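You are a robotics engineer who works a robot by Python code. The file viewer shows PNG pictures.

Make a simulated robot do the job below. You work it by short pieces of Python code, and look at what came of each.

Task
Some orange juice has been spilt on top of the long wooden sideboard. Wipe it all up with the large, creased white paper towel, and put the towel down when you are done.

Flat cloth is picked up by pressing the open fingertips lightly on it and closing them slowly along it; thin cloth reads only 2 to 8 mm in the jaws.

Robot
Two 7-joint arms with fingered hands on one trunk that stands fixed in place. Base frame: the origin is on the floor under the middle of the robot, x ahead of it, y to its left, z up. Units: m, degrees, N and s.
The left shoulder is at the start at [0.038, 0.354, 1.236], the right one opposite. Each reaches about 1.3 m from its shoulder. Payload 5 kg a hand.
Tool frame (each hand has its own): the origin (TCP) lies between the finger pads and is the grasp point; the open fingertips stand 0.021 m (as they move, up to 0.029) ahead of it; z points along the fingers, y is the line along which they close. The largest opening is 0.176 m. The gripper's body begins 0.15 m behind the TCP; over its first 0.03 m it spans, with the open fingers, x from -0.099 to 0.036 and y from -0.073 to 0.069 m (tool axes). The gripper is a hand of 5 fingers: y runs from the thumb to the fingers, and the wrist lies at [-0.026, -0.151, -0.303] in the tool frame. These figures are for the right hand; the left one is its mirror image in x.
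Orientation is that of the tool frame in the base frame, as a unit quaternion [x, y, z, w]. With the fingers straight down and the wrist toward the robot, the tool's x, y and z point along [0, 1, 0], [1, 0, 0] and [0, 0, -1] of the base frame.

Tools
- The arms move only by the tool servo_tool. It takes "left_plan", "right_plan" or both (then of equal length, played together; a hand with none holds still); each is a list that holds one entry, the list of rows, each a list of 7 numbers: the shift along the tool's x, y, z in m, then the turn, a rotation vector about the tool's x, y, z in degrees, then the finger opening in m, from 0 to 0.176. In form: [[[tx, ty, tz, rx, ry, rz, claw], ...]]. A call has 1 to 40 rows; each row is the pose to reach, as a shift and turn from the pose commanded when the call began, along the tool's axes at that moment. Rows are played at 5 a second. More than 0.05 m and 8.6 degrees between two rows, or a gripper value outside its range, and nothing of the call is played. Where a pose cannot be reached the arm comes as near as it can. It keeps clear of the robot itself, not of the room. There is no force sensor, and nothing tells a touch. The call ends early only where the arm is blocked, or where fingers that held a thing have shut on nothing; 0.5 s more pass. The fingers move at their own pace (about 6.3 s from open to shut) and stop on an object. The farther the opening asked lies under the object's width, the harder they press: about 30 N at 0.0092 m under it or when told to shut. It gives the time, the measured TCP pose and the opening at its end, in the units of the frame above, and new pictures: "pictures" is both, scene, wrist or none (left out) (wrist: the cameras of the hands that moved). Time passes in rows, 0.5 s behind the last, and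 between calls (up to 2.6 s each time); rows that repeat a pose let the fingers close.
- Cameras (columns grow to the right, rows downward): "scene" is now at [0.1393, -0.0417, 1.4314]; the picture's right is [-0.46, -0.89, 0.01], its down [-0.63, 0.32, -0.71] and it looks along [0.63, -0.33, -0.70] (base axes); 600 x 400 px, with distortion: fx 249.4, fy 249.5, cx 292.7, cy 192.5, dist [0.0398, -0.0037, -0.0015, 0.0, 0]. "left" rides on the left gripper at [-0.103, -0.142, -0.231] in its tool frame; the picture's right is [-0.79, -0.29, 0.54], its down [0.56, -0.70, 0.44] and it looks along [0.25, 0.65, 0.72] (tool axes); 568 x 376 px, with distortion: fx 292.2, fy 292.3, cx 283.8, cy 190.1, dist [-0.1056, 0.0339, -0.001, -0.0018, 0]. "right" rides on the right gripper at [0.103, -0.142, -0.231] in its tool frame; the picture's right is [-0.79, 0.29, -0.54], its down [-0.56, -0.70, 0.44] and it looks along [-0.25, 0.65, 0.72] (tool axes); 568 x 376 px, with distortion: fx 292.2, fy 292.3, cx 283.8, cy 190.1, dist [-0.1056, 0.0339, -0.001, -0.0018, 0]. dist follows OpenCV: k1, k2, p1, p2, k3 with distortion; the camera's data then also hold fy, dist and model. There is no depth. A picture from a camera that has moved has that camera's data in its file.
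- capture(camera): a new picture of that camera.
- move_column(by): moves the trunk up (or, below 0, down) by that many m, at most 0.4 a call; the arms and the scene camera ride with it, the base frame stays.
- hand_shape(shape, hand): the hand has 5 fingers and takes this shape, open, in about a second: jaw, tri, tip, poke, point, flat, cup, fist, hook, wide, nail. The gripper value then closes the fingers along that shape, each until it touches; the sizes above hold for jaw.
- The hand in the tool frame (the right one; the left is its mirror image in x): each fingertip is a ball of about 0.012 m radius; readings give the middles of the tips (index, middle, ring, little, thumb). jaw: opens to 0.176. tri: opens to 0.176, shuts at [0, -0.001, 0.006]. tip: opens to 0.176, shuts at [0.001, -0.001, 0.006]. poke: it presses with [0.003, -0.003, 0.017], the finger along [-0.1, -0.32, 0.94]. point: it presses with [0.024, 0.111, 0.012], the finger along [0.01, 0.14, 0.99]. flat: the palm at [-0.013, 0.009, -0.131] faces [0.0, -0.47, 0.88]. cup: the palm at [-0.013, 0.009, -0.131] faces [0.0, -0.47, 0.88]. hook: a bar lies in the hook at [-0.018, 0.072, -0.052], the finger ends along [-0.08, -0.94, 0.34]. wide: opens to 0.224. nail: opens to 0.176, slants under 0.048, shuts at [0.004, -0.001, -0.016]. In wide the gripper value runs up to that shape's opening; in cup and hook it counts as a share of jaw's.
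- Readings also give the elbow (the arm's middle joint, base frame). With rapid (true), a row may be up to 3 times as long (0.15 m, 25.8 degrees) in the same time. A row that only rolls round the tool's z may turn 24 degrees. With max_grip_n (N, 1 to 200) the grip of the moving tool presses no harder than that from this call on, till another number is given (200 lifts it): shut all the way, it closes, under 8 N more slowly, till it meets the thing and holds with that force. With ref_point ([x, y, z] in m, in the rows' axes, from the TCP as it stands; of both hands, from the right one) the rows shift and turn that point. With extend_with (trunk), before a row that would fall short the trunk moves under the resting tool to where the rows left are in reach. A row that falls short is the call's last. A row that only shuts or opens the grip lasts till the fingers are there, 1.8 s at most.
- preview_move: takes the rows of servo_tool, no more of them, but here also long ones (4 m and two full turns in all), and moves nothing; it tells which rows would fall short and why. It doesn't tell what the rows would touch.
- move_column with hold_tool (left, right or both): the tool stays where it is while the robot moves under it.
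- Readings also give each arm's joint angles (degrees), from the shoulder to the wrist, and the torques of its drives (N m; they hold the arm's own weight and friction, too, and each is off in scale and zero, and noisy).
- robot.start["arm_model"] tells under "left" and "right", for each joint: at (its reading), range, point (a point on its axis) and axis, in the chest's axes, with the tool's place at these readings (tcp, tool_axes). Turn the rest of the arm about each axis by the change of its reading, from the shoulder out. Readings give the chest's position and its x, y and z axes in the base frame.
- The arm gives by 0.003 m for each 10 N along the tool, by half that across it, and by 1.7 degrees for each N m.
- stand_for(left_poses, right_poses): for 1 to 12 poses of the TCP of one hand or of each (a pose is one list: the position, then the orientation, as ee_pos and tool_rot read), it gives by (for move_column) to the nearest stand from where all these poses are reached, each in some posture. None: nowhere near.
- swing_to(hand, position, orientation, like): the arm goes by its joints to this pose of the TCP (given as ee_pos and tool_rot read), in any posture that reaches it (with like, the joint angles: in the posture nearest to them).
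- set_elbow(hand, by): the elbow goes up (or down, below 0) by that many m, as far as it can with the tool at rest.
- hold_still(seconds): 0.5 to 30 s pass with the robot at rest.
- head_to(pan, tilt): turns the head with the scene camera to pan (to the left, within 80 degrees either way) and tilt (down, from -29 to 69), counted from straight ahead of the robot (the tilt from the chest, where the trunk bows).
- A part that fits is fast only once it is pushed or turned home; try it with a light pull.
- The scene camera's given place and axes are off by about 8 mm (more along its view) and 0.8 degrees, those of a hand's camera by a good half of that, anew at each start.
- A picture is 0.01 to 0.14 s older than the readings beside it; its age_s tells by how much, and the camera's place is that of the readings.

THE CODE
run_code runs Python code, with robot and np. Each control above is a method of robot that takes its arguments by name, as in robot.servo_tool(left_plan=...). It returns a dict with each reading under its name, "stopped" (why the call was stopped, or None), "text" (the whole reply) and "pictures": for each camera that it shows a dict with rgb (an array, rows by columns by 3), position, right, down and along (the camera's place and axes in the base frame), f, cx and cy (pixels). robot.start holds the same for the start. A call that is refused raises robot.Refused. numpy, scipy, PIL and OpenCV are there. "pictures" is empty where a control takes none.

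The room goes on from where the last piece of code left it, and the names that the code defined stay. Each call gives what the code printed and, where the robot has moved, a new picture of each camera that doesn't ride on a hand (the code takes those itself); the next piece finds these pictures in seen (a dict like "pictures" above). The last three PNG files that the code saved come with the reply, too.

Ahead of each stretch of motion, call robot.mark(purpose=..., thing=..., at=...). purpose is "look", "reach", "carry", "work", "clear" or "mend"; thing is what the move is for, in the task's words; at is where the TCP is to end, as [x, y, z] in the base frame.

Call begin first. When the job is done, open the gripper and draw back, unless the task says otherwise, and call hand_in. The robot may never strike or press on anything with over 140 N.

Request:
begin()

```text
The code runs in /workdir/runs/start0.
clock: 0.0
left_ee_pos: [0.7587, 0.0825, 0.948]
left_tool_rot: [0.707, 0.707, 0.0, 0.0]
left_finger_gap: 0.1756
left_shape: jaw
left_fingertips: [[-0.0114, 0.1002, 0.0059], [0.0194, 0.1003, 0.0067], [0.048, 0.1009, 0.0003], [0.0753, 0.0974, -0.0321], [0.0004, -0.1017, 0.0045]]
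left_joint angles: [47.6, -1.2, -29.5, 111.1, 1.9, -116.6, 30.4]
left_joint torques: [62.1, -12.55, 6.53, 17.67, -2.63, 4.29, -1.17]
left_elbow: [0.4041, 0.3263, 0.8942]
right_ee_pos: [0.7513, -0.5236, 0.9259]
right_tool_rot: [0.707, 0.707, -0.001, 0.0]
right_finger_gap: 0.1754
right_shape: jaw
right_fingertips: [[0.0107, 0.1001, 0.0067], [-0.0189, 0.1004, 0.007], [-0.0481, 0.1005, -0.0002], [-0.0748, 0.0982, -0.0321], [0.0007, -0.101, 0.0031]]
right_joint angles: [37.1, 50.4, -12.6, 115.0, 47.0, -92.5, 26.8]
right_joint torques: [36.68, 19.58, 30.28, 17.01, -4.25, 3.39, 0.04]
right_elbow: [0.2439, -0.7318, 0.9827]
trunk travel left (down, up): [-0.395, 0.406]
chest position: [0.0363, -0.0003, 1.2379]
chest axes: [[0.9962, -0.0002, -0.0871], [0.0002, 1.0, 0.0001], [0.0871, -0.0001, 0.9962]]
head pan, tilt: [-27.6, 44.0]
at 0 s; pictures: scene
```

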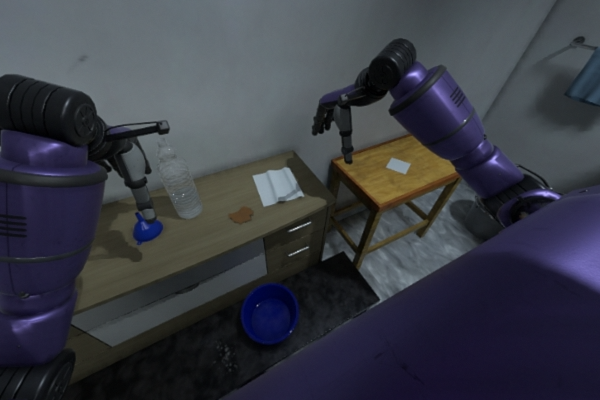

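```python
from PIL import Image
import cv2, json
print(robot.start.keys())
print(robot.start['arm_model'])
P0={}
for c in ['scene','left','right']:
    r=robot.capture(camera=c)
    p=r['pictures'][c]; P0[c]=p
    print(c,{k:v for k,v in p.items() if k!='rgb'})
    im=Image.fromarray(p['rgb']); im=im.resize((im.width*2,im.height*2),Image.LANCZOS); im.save(f'{c}0.png')
```

```text
dict_keys(['stopped', 'text', 'clock', 'left_ee_pos', 'left_tool_rot', 'left_finger_gap', 'left_shape', 'left_fingertips', 'left_joint angles', 'left_joint torques', 'left_elbow', 'right_ee_pos', 'right_tool_rot', 'right_finger_gap', 'right_shape', 'right_fingertips', 'right_joint angles', 'right_joint torques', 'right_elbow', 'trunk travel left (down, up)', 'chest position', 'chest axes', 'head pan, tilt', 'pictures', 'arm_model'])
{'left': {'at': [47.57, -1.22, -29.55, 111.12, 1.95, -116.62, 30.44], 'range': [[-66.0, 170.0], [-23.0, 147.0], [-147.0, 147.0], [2.0, 144.0], [-164.0, 164.0], [-115.0, 115.0], [-172.0, 172.0]], 'point': [[0.0022, 0.2684, -0.0006], [0.0022, 0.3542, -0.0006], [0.1142, 0.351, -0.1001], [0.3964, 0.3254, -0.3079], [0.4682, 0.2515, -0.1962], [0.5503, 0.1098, 0.0709], [0.5877, 0.1098, 0.0305]], 'axis': [[0.0, -1.0, 0.0001], [0.664, 0.0, 0.7477], [-0.7476, 0.0213, 0.6638], [-0.3413, -0.8697, -0.3564], [-0.2622, 0.4522, -0.8525], [-0.3718, -0.8625, -0.3432], [-0.6786, 0.0002, 0.7345]], 'slides': [False, False, False, False, False, False, False], 'tcp': [0.7306, 0.0834, -0.2151], 'tool_axes': [[-0.0004, 1.0, -0.0006], [0.995, 0.0004, 0.1], [0.1, -0.0006, -0.995]]}, 'right': {'at': [37.13, 50.38, -12.62, 115.0, 46.95, -92.48, 26.76], 'range': [[-66.0, 170.0], [-23.0, 147.0], [-147.0, 147.0], [2.0, 144.0], [-164.0, 164.0], [-115.0, 115.0], [-172.0, 172.0]], 'point': [[0.0022,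 -0.2683, -0.0006], [0.0022, -0.3541, -0.0006], [0.061, -0.4694, -0.0759], [0.2301, -0.7335, -0.2344], [0.349, -0.6903, -0.1501], [0.5449, -0.5487, 0.0493], [0.5822, -0.5488, 0.0089]], 'axis': [[0.0, -1.0, 0.0001], [-0.7885, 0.0, -0.6151], [0.3923, -0.7703, -0.5028], [-0.29, -0.6223, 0.7271], [0.6254, 0.4518, 0.6362], [0.3314, -0.8919, 0.3077], [0.6787, -0.0011, -0.7344]], 'slides': [False, False, False, False, False, False, False], 'tcp': [0.7252, -0.523, -0.2369], 'tool_axes': [[-0.0008, 1.0, -0.0023], [0.995, 0.001, 0.1001], [0.1001, -0.0022, -0.995]]}}
scene {'position': array([ 0.1393, -0.0417,  1.4314]), 'right': array([-0.4637, -0.886 ,  0.0066]), 'down': array([-0.626 ,  0.3224, -0.7101]), 'along': array([ 0.6269, -0.3334, -0.7041]), 'f': 249.4, 'cx': 292.7, 'cy': 192.5, 'fy': 249.5, 'dist': array([ 0.0398, -0.0037, -0.0015,  0.    ,  0.    ]), 'model': 'radial', 'age_s': 0.042}
left {'position': array([ 0.6168, -0.0191,  1.1807]), 'right': array([-0.2888, -0.7913, -0.539 ]), 'down': array([-0.7034,  0.5573, -0.4412]), 'along': array([ 0.6494,  0.2517, -0.7175]), 'f': 292.2, 'cx': 283.8, 'cy': 190.1, 'fy': 292.3, 'dist': array([-0.1056,  0.0339, -0.001 , -0.0018,  0.    ]), 'model': 'radial', 'age_s': 0.037}
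right {'position': array([ 0.6092, -0.4198,  1.1589]), 'right': array([ 0.2892, -0.7892,  0.5418]), 'down': array([-0.7023, -0.5596, -0.4401]), 'along': array([ 0.6505, -0.2532, -0.7161]), 'f': 292.2, 'cx': 283.8, 'cy': 190.1, 'fy': 292.3, 'dist': array([-0.1056,  0.0339, -0.001 , -0.0018,  0.    ]), 'model': 'radial', 'age_s': 0.024}
at 0 s; pictures: scene0.png, left0.png, right0.png
```

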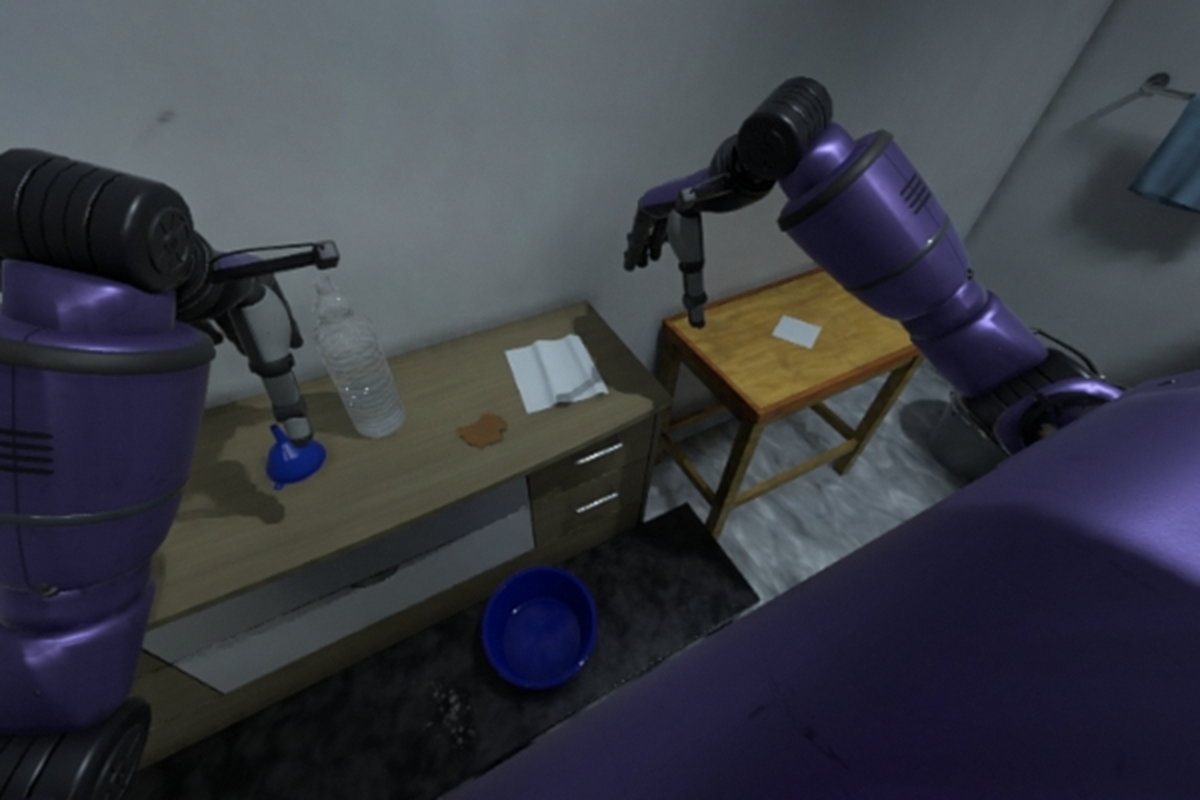

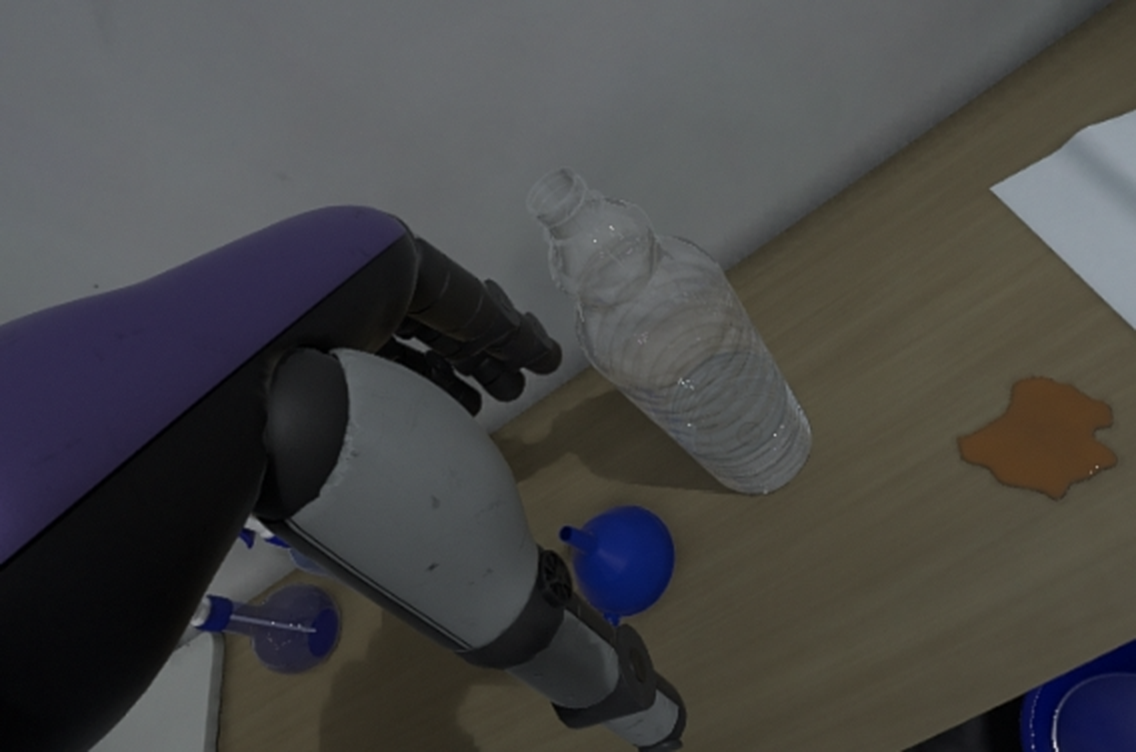

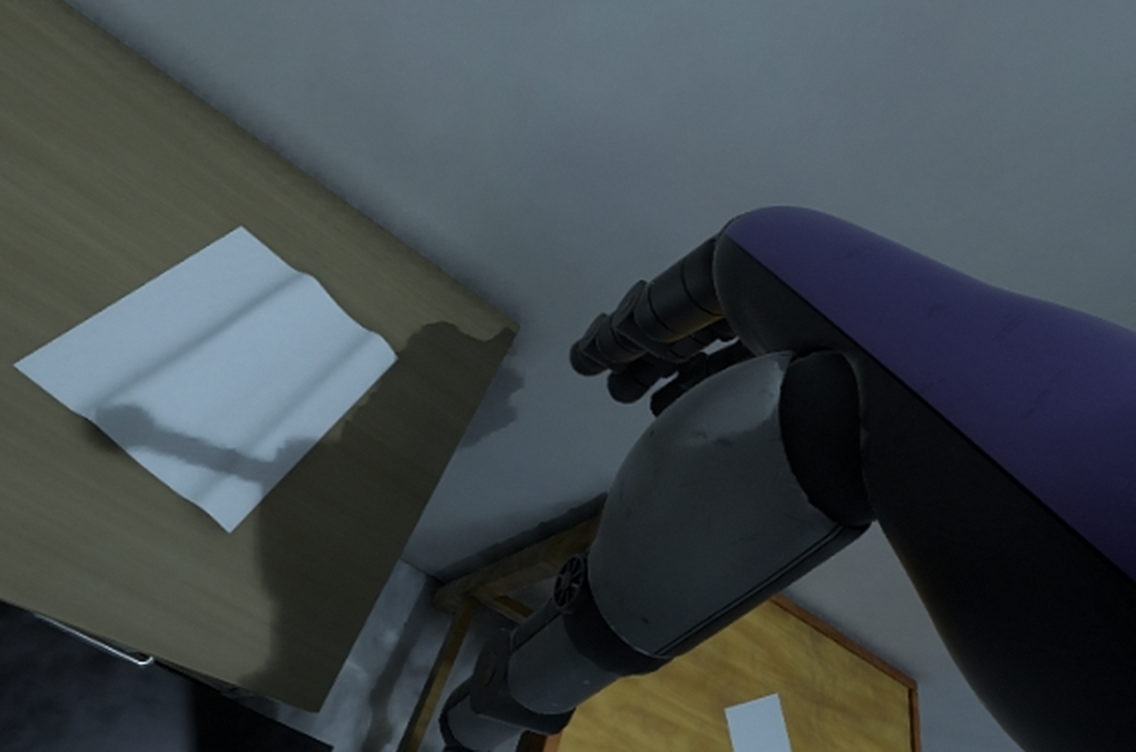

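```python
def K(p): return np.array([[p['f'],0,p['cx']],[0,p['fy'],p['cy']],[0,0,1]])
def ray(p,uv):
    n=cv2.undistortPoints(np.array([[uv]],float),K(p),np.array(p['dist'],float))[0,0]
    d=p['right']*n[0]+p['down']*n[1]+p['along']; return d/np.linalg.norm(d)
def tri(obs):
    A=np.zeros((3,3));b=np.zeros(3)
    for p,uv in obs:
        d=ray(p,uv);M=np.eye(3)-np.outer(d,d);A+=M;b+=M@p['position']
    X=np.linalg.solve(A,b)
    return X,[np.linalg.norm(np.cross(X-p['position'],ray(p,uv))) for p,uv in obs]
def onz(p,uv,z):
    d=ray(p,uv);return p['position']+d*(z-p['position'][2])/d[2]
def proj(p,X):
    X=np.atleast_2d(np.array(X,float))-p['position']
    Y=np.stack([X@p['right'],X@p['down'],X@p['along']],1)
    return cv2.projectPoints(Y,np.zeros(3),np.zeros(3),K(p),np.array(p['dist'],float))[0][:,0]
def crop(p,box,s,name,gain=1.0):
    im=Image.fromarray(np.clip(p['rgb'].astype(float)*gain,0,255).astype(np.uint8)).crop(box)
    im=im.resize((im.width*s,im.height*s),Image.BICUBIC); im.save(name)
crop(P0['scene'],(210,140,350,240),8,'a.png',1.4)
crop(P0['right'],(0,90,280,376),4,'b.png',1.5)
crop(P0['left'],(340,0,568,376),3,'c.png',1.5)
```

```text
at 0 s; pictures: a.png, b.png, c.png
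```

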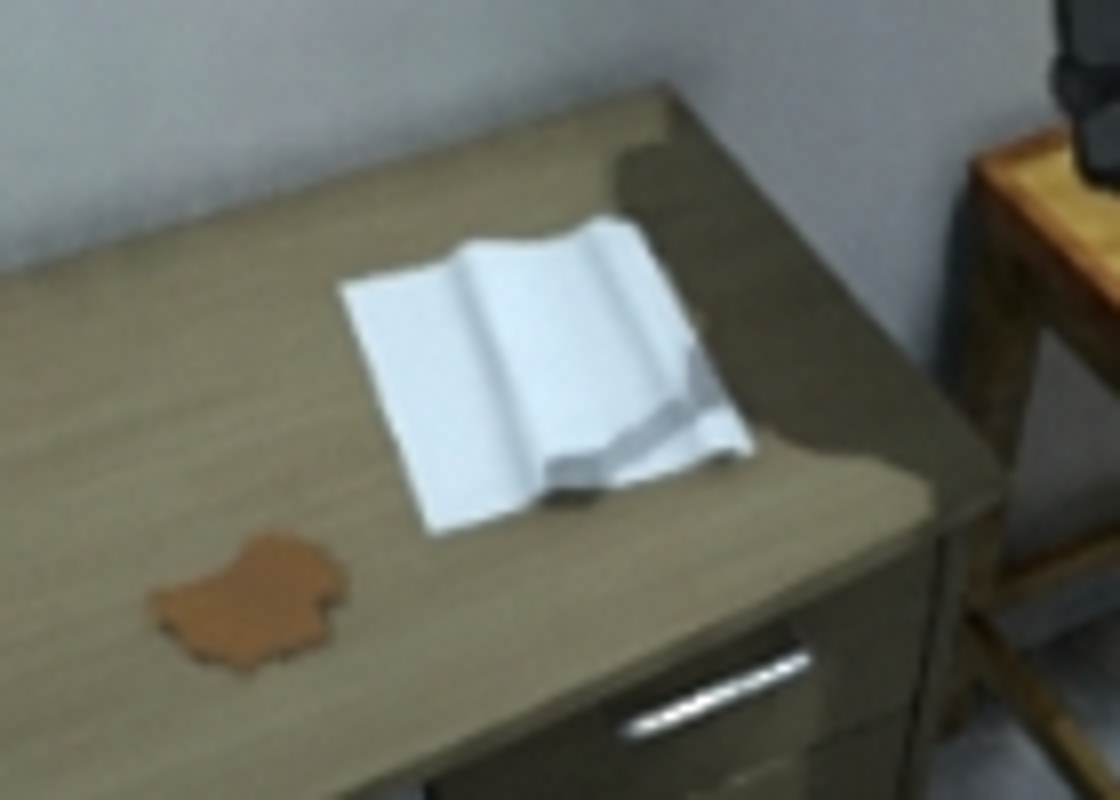

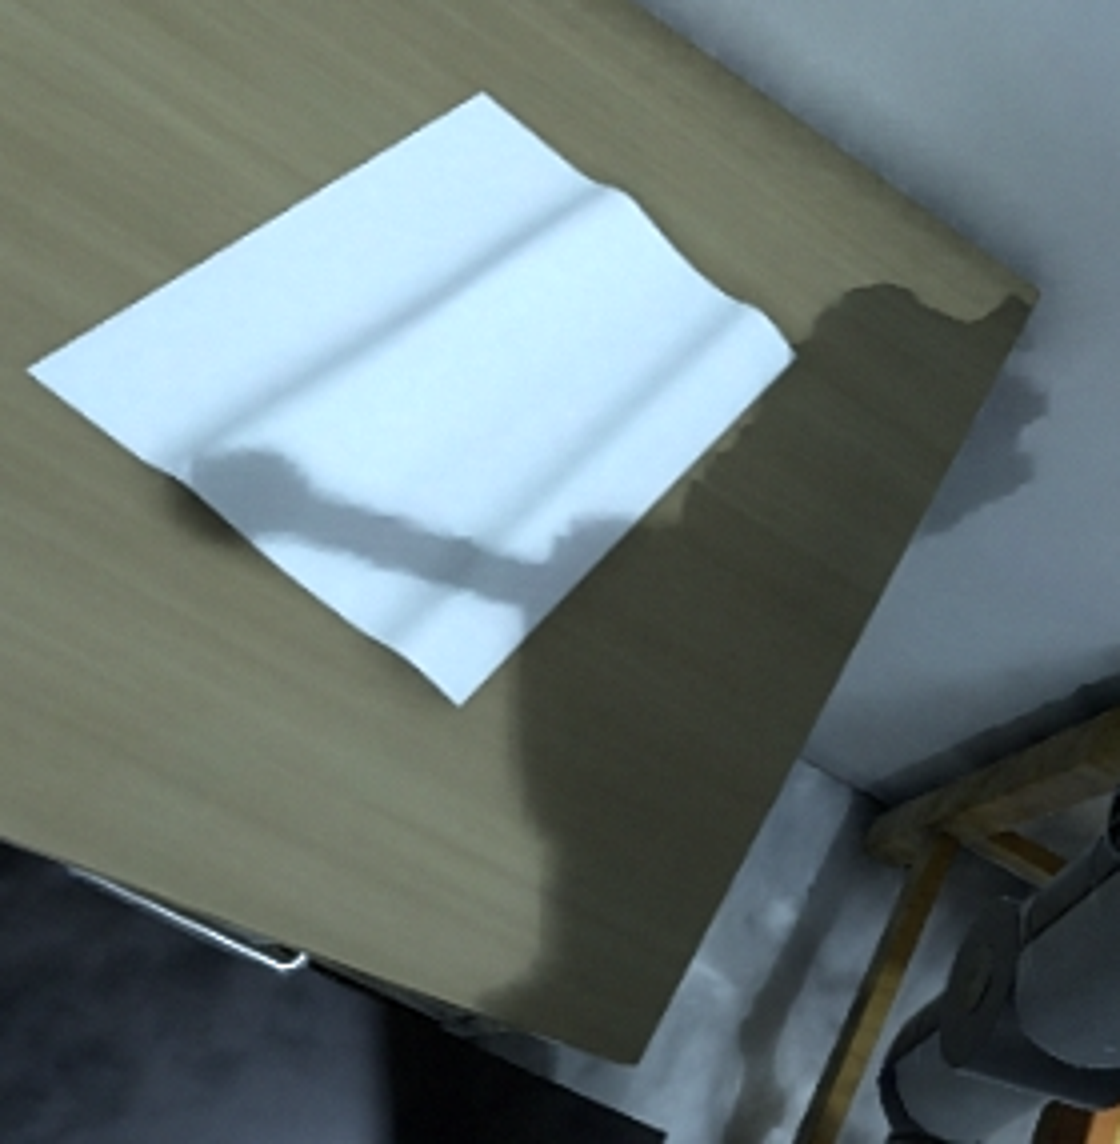

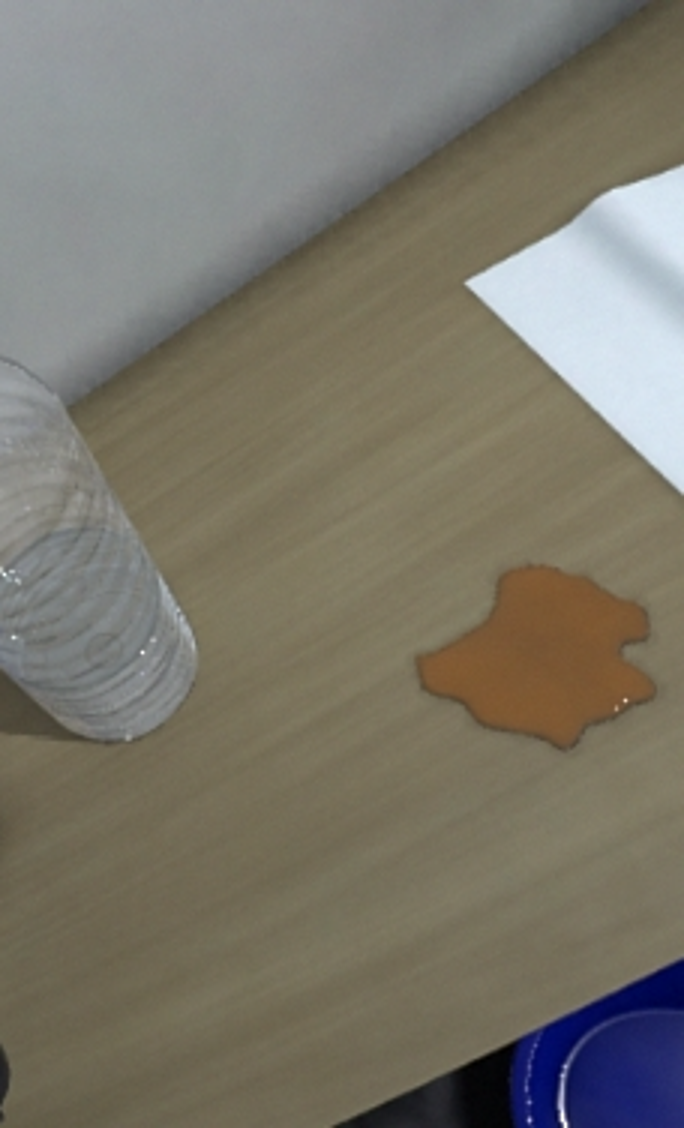

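```python
S=lambda x,y:(P0['scene'],(210+x/8-.5,140+y/8-.5))
Rr=lambda x,y:(P0['right'],(x/4-.5,90+y/4-.5))
L=lambda x,y:(P0['left'],(340+x/3-.5,y/3-.5))
np.set_printoptions(precision=4,suppress=True)
for n,o in dict(FL=[S(338,286),Rr(483,91),L(464,284)],FL_sr=[S(338,286),Rr(483,91)],FL_lr=[Rr(483,91),L(464,284)],FL_sl=[S(338,286),L(464,284)],NL=[S(430,536),Rr(26,371)],NR=[S(756,455),Rr(459,707)],FR=[S(636,224),Rr(797,355)],
  cornerFar=[S(668,84),Rr(1041,293)],cornerNear=[S(1005,480),Rr(640,1064)],ridgeFar=[S(470,241),Rr(615,187),L(610,190)],ridgeNear=[S(552,487),Rr(185,482)],ridge2far=[S(600,214),Rr(755,307)],
  sp1=[S(148,604),L(417,665)],sp2=[S(243,672),L(567,749)],sp3=[S(322,602),L(620,649)]).items():
    print(n,*tri(o))
```

```text
FL [ 0.9116 -0.2596  0.7525] [np.float64(0.00030182742211479555), np.float64(0.0001628632599534167), np.float64(0.00022053366720439858)]
FL_sr [ 0.912  -0.2595  0.752 ] [np.float64(0.0001356880600622888), np.float64(0.00013568806006246446)]
FL_lr [ 0.9115 -0.2597  0.7528] [np.float64(5.6459418064734296e-05), np.float64(5.645941806463343e-05)]
FL_sl [ 0.9113 -0.2595  0.7527] [np.float64(0.0002450765204276455), np.float64(0.0002450765204275976)]
NL [ 0.7316 -0.2348  0.7491] [np.float64(3.893665463837695e-05), np.float64(3.8936654638344734e-05)]
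NR [ 0.7106 -0.3948  0.7464] [np.float64(4.154995456522096e-05), np.float64(4.1549954565164216e-05)]
FR [ 0.8903 -0.4203  0.7508] [np.float64(0.0018415990063105825), np.float64(0.001841599006310175)]
cornerFar [ 1.0025 -0.4983  0.747 ] [np.float64(0.0024740886424364735), np.float64(0.002474088642436666)]
cornerNear [ 0.6463 -0.4986  0.739 ] [np.float64(0.002298216258945246), np.float64(0.0022982162589452034)]
ridgeFar [ 0.8954 -0.327   0.7706] [np.float64(0.0016509127750157643), np.float64(0.0008778804811176402), np.float64(0.001019937551036656)]
ridgeNear [ 0.7236 -0.2933  0.761 ] [np.float64(5.025513223270081e-05), np.float64(5.0255132232743987e-05)]
ridge2far [ 0.8847 -0.3964  0.7703] [np.float64(0.0016588674879066206), np.float64(0.0016588674879064304)]
sp1 [ 0.7575 -0.1099  0.7428] [np.float64(0.0010258243364506226), np.float64(0.0010258243364506235)]
sp2 [ 0.695  -0.1324  0.7497] [np.float64(0.0004675251254750252), np.float64(0.00046752512547513006)]
sp3 [ 0.7191 -0.1767  0.7463] [np.float64(0.0007831136253479229), np.float64(0.0007831136253478622)]
at 0 s; pictures: none, as the robot has not moved
```

```python
ZT=0.748
def ortho(p,z=ZT,xr=(0.58,1.05),yr=(-0.55,0.15),res=0.0007,gain=1.4,grid=True):
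    xs=np.arange(xr[1],xr[0],-res);ys=np.arange(yr[1],yr[0],-res)
    Y,X=np.meshgrid(ys,xs)
    pts=np.stack([X.ravel(),Y.ravel(),np.full(X.size,z)],1)
    D=pts-p['position'];c=np.stack([D@p['right'],D@p['down'],D@p['along']],1)
    x=c[:,0]/c[:,2];y=c[:,1]/c[:,2];r2=x*x+y*y;k1,k2,p1,p2,k3=p['dist']
    f=1+k1*r2+k2*r2*r2
    u=p['f']*(x*f+2*p1*x*y+p2*(r2+2*x*x))+p['cx'];v=p['fy']*(y*f+p1*(r2+2*y*y)+2*p2*x*y)+p['cy']
    bad=(c[:,2]<=0.01)|(r2>4);u[bad]=-10
    im=cv2.remap(p['rgb'],u.reshape(X.shape).astype(np.float32),v.reshape(X.shape).astype(np.float32),cv2.INTER_CUBIC)
    im=np.clip(im*gain,0,255).astype(np.uint8)
    if grid:
        for gx in np.arange(np.ceil(xr[0]*20)/20,xr[1],0.05):
            r=int(round((xr[1]-gx)/res));cv2.line(im,(0,r),(im.shape[1],r),(255,255,0),1);cv2.putText(im,f'{gx:.2f}',(0,r-2),0,0.45,(255,255,255),1)
        for gy in np.arange(np.ceil(yr[0]*20)/20,yr[1],0.05):
            r=int(round((yr[1]-gy)/res));cv2.line(im,(r,0),(r,im.shape[0]),(255,255,0),1);cv2.putText(im,f'{gy:.2f}',(r+2,12),0,0.45,(255,255,255),1)
    return im
for c,n in zip(['scene','left','right'],'abc'): Image.fromarray(ortho(P0[c])).save(n+'.png')
```

```text
at 0 s; pictures: a.png, b.png, c.png
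```

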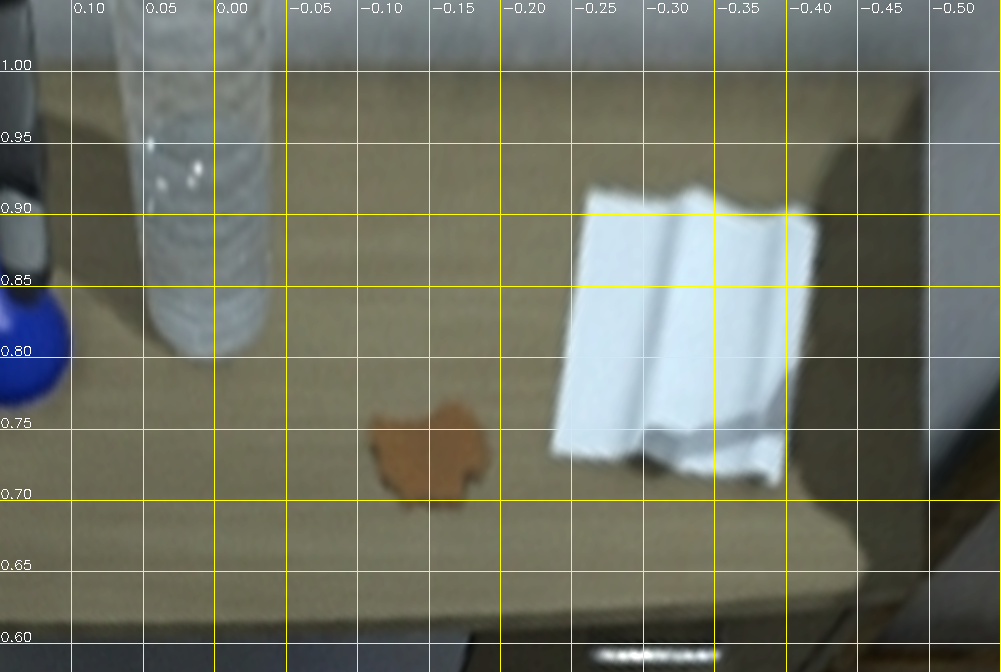

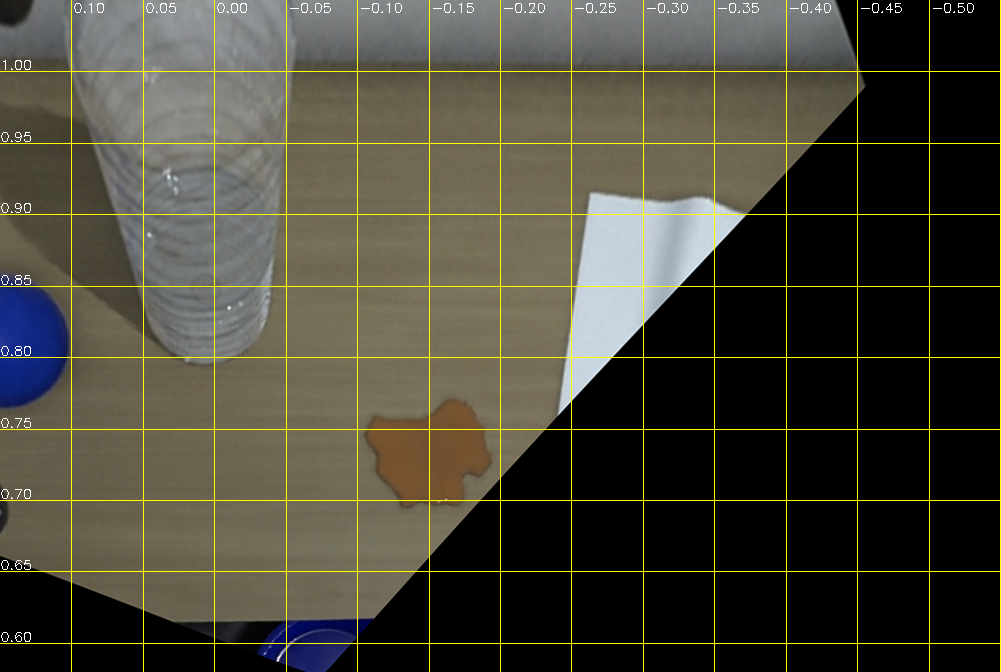

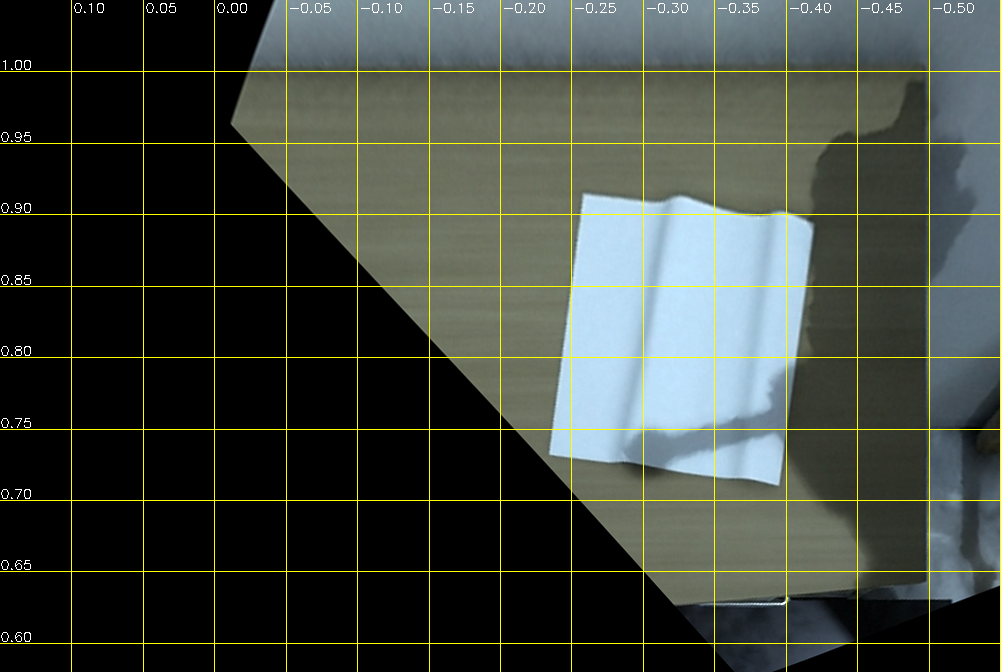

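```python
from scipy.spatial.transform import Rotation as Rot, Slerp
print('bottle top',tri([(P0['scene'],(161,138)),(P0['left'],(278,96))]))
R0=np.array([[0,1,0],[1,0,0],[0,0,-1]],float).T
def Ryaw(a): return Rot.from_euler('z',a,degrees=True).as_matrix()@R0
cmd=dict(p=np.array(robot.start['right_ee_pos'],float),R=Rot.from_quat(robot.start['right_tool_rot']).as_matrix())
def rows_of(poses):
    out=[]
    for p,R,g in poses:
        t=cmd['R'].T@(np.array(p)-cmd['p']); rv=Rot.from_matrix(cmd['R'].T@R).as_rotvec(degrees=True)
        out.append([float(v) for v in (*t,*rv,g)])
    return out
log=[]
def show(r):
    for k in ['stopped','clock','right_ee_pos','right_tool_rot','right_finger_gap','right_fingertips','right_joint angles','right_joint torques','right_elbow','left_ee_pos','chest position']:
        print(k,r.get(k))
def go(poses,pictures='none',**kw):
    a=dict(right_plan=[rows_of(poses)],**kw)
    if pictures!='none': a['pictures']=pictures
    r=robot.servo_tool(**a)
    cmd['p']=np.array(poses[-1][0],float);cmd['R']=poses[-1][1];cmd['g']=poses[-1][2]
    log.append((dict(cmd),r)); print('cmd',cmd['p']); show(r)
    if r['stopped']: print(r['text'])
    return r
pv=robot.preview_move(right_plan=[rows_of([([0.80,-0.308,0.83],Ryaw(80),0.06),([0.80,-0.308,0.768],Ryaw(80),0.06),([0.80,-0.308,0.82],Ryaw(80),0.0),([0.73,-0.2,0.80],Ryaw(0),0.0),([0.73,-0.2,0.768],Ryaw(0),0.0),([0.75,-0.11,0.768],Ryaw(0),0.0),([0.69,-0.11,0.768],Ryaw(0),0.0),([0.69,-0.11,0.768],Ryaw(-15),0.0)])])
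print(pv['text'])
```

```text
bottle top (array([ 0.7713, -0.0042,  1.0821]), [np.float64(0.00024536532382463295), np.float64(0.00024536532382460704)])
every row is in reach
right fingertips at the last pose, as now bent (base frame): [[0.788, -0.125, 0.763], [0.78, -0.154, 0.762], [0.773, -0.182, 0.769], [0.764, -0.207, 0.801], [0.591, -0.084, 0.765]]
at 0 s; pictures: scene
```

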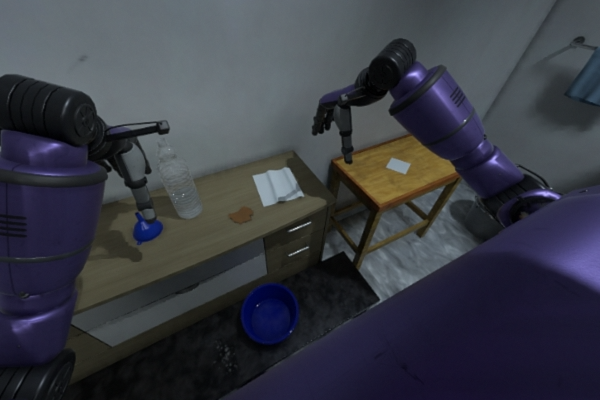

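```python
def ease(t): return t*t*(3-2*t)
G=np.array([0.80,-0.309,0.815])
robot.mark(purpose='reach',thing='large creased white paper towel',at=[0.80,-0.309,0.775])
p0=cmd['p'].copy();n=19
poses=[]
for i in range(1,n+1):
    t=i/n;e=ease(t)
    p=p0+(G-p0)*np.array([e,e,ease(t**1.5)])
    poses.append((p,Ryaw(80*e),0.06))
r=go(poses,'both')
P1=r['pictures']
crop(P1['right'],(0,0,568,376),2,'a.png',1.4)
crop(P1['scene'],(150,60,450,260),4,'b.png',1.4)
Image.fromarray(ortho(P1['right'])).save('c.png')
```

```text
cmd [ 0.8   -0.309  0.815]
stopped None
clock 4.4
right_ee_pos [0.8009, -0.3088, 0.8145]
right_tool_rot [0.087, 0.996, -0.003, -0.001]
right_finger_gap 0.0609
right_fingertips [[0.0097, 0.0426, 0.0075], [-0.0194, 0.0429, 0.007], [-0.0485, 0.0431, -0.0004], [-0.0743, 0.0463, -0.0217], [-0.0002, -0.0446, 0.0043]]
right_joint angles [51.7, 32.7, -30.1, 84.4, 78.0, -90.3, -50.4]
right_joint torques [47.05, 6.08, 28.4, 22.14, 5.29, 2.48, 0.38]
right_elbow [0.3745, -0.6062, 0.9722]
left_ee_pos [0.7585, 0.0827, 0.9477]
chest position [0.0363, -0.0004, 1.2379]
at 4 s; pictures: scene, a.png, b.png, c.png
```

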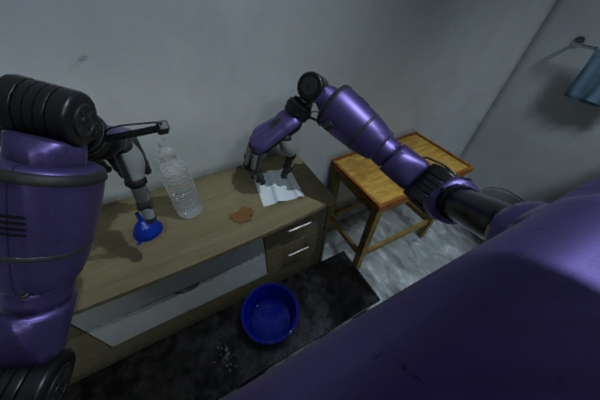

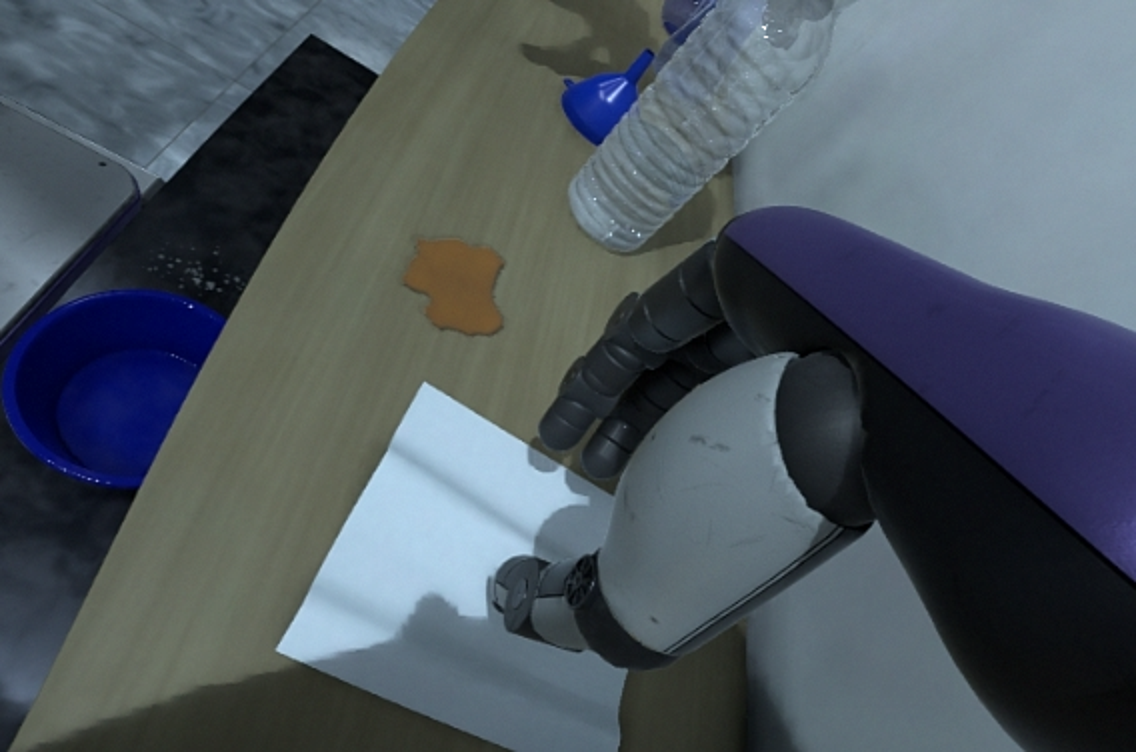

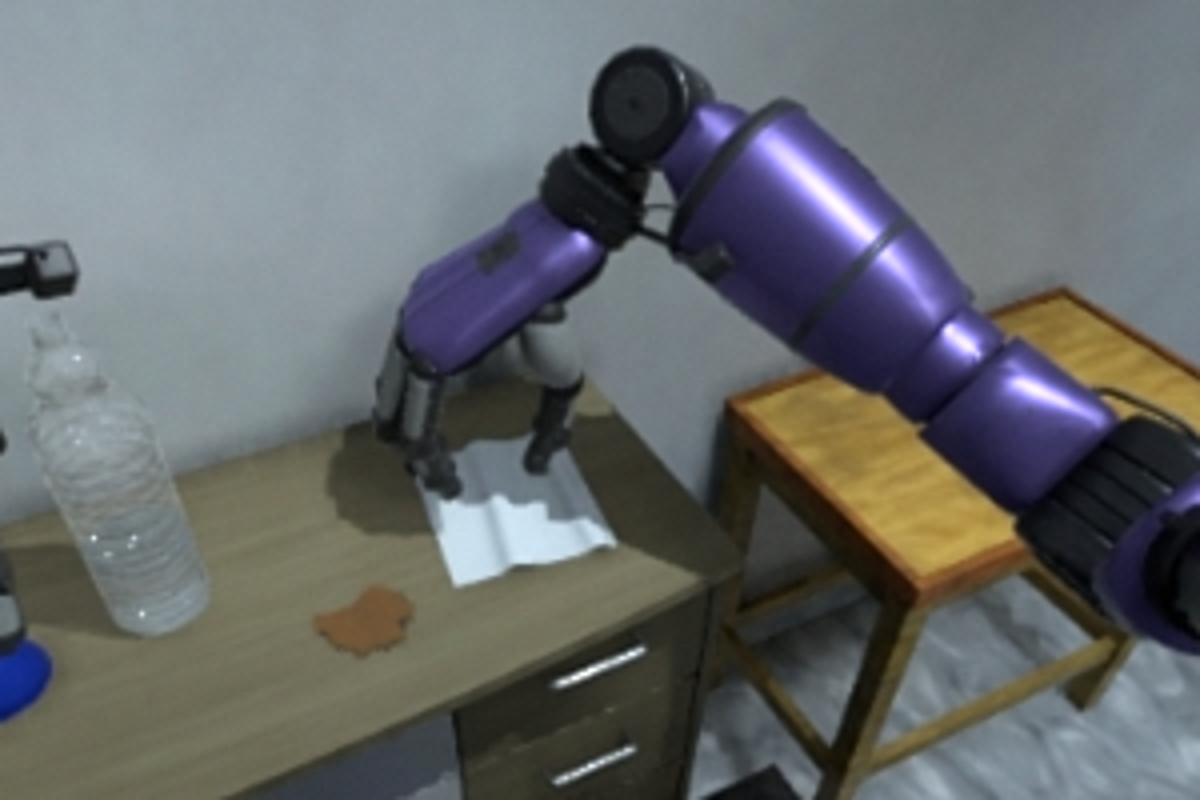

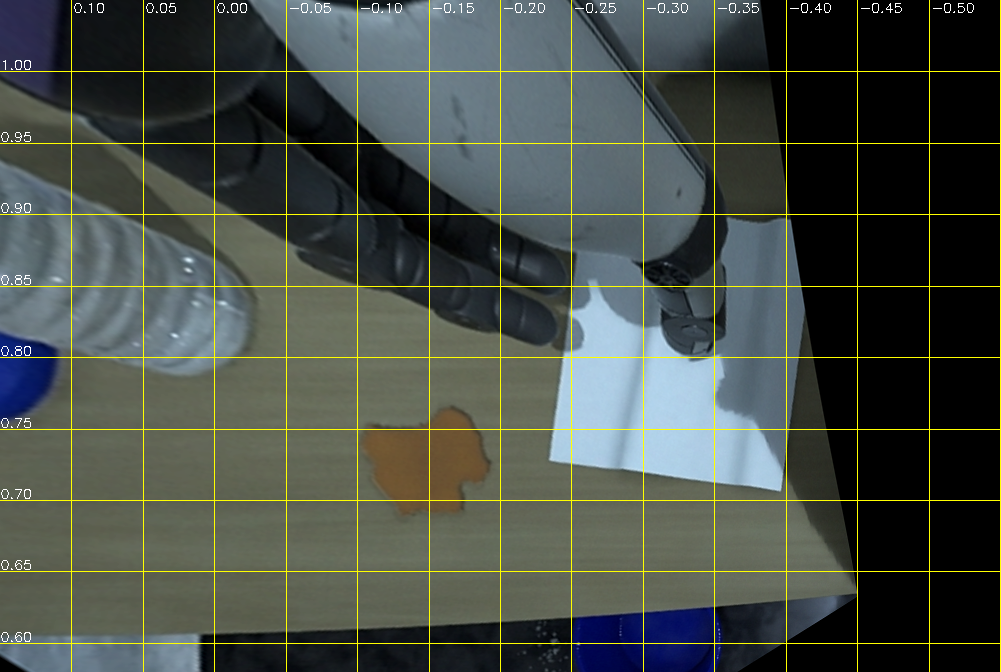

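```python
def spill_mask(p):
    a=p['rgb'].astype(float); return (a[...,0]-a[...,1])/(a.sum(2)+1)
from scipy.optimize import least_squares
from scipy.spatial import cKDTree
def contour(p):
    m=cv2.resize(spill_mask(p).astype(np.float32),None,fx=4,fy=4,interpolation=cv2.INTER_CUBIC)
    c=proj(p,[0.73,-0.15,ZT])[0];ci=((c+.5)*4).astype(int);b=((proj(p,[0.67,-0.15,ZT])[0]+.5)*4).astype(int)
    th=(m[ci[1]-8:ci[1]+8,ci[0]-8:ci[0]+8].mean()+m[b[1]-8:b[1]+8,b[0]-8:b[0]+8].mean())/2
    cs,_=cv2.findContours((m>th).astype(np.uint8),cv2.RETR_EXTERNAL,cv2.CHAIN_APPROX_NONE)
    cs=[k for k in cs if cv2.pointPolygonTest(k,(float(ci[0]),float(ci[1])),False)>0]
    return (cs[0][:,0]+.5)/4-.5
cen={}
for n,p in [('s',P0['scene']),('l',P0['left']),('r1',P1['right'])]:
    pts=np.array([onz(p,uv,ZT)[:2] for uv in contour(p)],np.float32)
    M=cv2.moments(pts*1000);c=np.array([M['m10'],M['m01']])/M['m00']/1000
    print(n,c,M['m00'],pts.min(0),pts.max(0));cen[n]=proj(p,[*c,ZT])[0]
R1=lambda x,y:(P1['right'],(x/2-.5,y/2-.5))
obs=[[(0,S(338,286)),(2,Rr(483,91)),(1,L(464,284))],
[(0,S(430,536)),(2,Rr(26,371)),(2,R1(424,381))],
[(0,S(756,455)),(2,Rr(459,707)),(2,R1(275,650))],
[(0,S(668,84)),(2,Rr(1041,293))],
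[(0,(P0['scene'],cen['s'])),(1,(P0['left'],cen['l'])),(2,(P1['right'],cen['r1']))]]
for o in obs: print(tri([a for _,a in o]))
def adj(p,e):
    B=np.stack([p['right'],p['down'],p['along']],1);q=dict(p);q['position']=p['position']+B@e[:3]
    B=B@Rot.from_rotvec(e[3:]).as_matrix();q['right'],q['down'],q['along']=B.T;return q
def res(x):
    E=x[:18].reshape(3,6);z=x[18];XY=x[19:].reshape(-1,2);o=[]
    for k,ob in enumerate(obs):
        for c,(p,uv) in ob: o+=list((proj(adj(p,E[c]),[*XY[k],z+(0.001 if k<3 else 0)])[0]-uv)/0.5)
    for c,s in enumerate([1,.55,.55]): o+=list(E[c,:3]/(0.005*s))+list(E[c,3:]/(np.radians(0.5)*s))
    return np.array(o)
x0=np.r_[np.zeros(18),ZT,np.concatenate([tri([a for _,a in o])[0][:2] for o in obs])]
sol=least_squares(res,x0,x_scale=0.003);C=np.linalg.inv(sol.jac.T@sol.jac)
print(sol.cost,sol.x[18],np.sqrt(C[18,18]));print(sol.x[:18].reshape(3,6));print(sol.x[19:].reshape(-1,2))
rr=robot.capture(camera='left');print(rr.keys()); print(rr['text'])
```

```text
s [ 0.7318 -0.1511] 4171.7319836013485 [ 0.6958 -0.1912] [ 0.769  -0.1091]
l [ 0.7327 -0.1508] 4330.3415995955 [ 0.6958 -0.1932] [ 0.7708 -0.106 ]
r1 [ 0.7265 -0.1489] 4352.756938132225 [ 0.6897 -0.1919] [ 0.7643 -0.1032]
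(array([ 0.9116, -0.2596,  0.7525]), [np.float64(0.00030182742211479555), np.float64(0.0001628632599534167), np.float64(0.00022053366720439858)])
(array([ 0.7295, -0.235 ,  0.7505]), [np.float64(0.0010106449847901025), np.float64(0.0016441436864604983), np.float64(0.002218410799513826)])
(array([ 0.7085, -0.395 ,  0.7483]), [np.float64(0.0012042557986973513), np.float64(0.0016795846521719191), np.float64(0.0024942198252137166)])
(array([ 1.0025, -0.4983,  0.747 ]), [np.float64(0.0024740886424364735), np.float64(0.002474088642436666)])
(array([ 0.7291, -0.1504,  0.7506]), [np.float64(0.0003564879806333487), np.float64(0.002818051475708545), np.float64(0.002999896271277809)])
3.370378981310606 0.7490828186180459 0.003516246705513939
[[ 0.0009 -0.0001 -0.0012  0.0013  0.0026 -0.0049]
 [ 0.0014  0.0003 -0.0019 -0.0016  0.0022 -0.0017]
 [ 0.0013  0.0019  0.0008 -0.0048  0.0007  0.0024]]
[[ 0.9113 -0.2633]
 [ 0.7302 -0.2385]
 [ 0.7081 -0.3981]
 [ 0.9997 -0.5011]
 [ 0.7297 -0.153 ]]
dict_keys(['stopped', 'text', 'taken', 'pictures'])
taken
at 4 s; pictures: none, as the robot has not moved
```

```python
robot.mark(purpose='reach',thing='large creased white paper towel',at=[0.80,-0.309,0.768])
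r=go([([0.80,-0.309,z],Ryaw(80),0.06) for z in [0.808,0.797,0.786,0.778,0.773,0.770,0.768]],'both')
P2=r['pictures']
crop(P2['right'],(150,150,420,376),4,'a.png',1.4)
crop(P2['scene'],(210,130,350,240),7,'b.png',1.4)
pl=robot.capture(camera='left')['pictures']['left'];crop(pl,(340,0,568,376),3,'c.png',1.5)
```

```text
cmd [ 0.8   -0.309  0.768]
stopped None
clock 6.0
right_ee_pos [0.7993, -0.3088, 0.7713]
right_tool_rot [0.085, 0.996, -0.001, 0.0]
right_finger_gap 0.061
right_fingertips [[0.0102, 0.0417, 0.0061], [-0.0194, 0.0429, 0.007], [-0.0485, 0.0431, -0.0004], [-0.0743, 0.0463, -0.0217], [-0.0002, -0.0446, 0.0043]]
right_joint angles [49.2, 32.4, -30.6, 82.9, 77.0, -87.6, -53.2]
right_joint torques [43.27, 7.26, 25.79, 21.32, 4.49, 1.66, 0.05]
right_elbow [0.3668, -0.6077, 0.9534]
left_ee_pos [0.7583, 0.0828, 0.9479]
chest position [0.036, -0.0003, 1.2381]
at 6 s; pictures: scene, a.png, b.png, c.png
```

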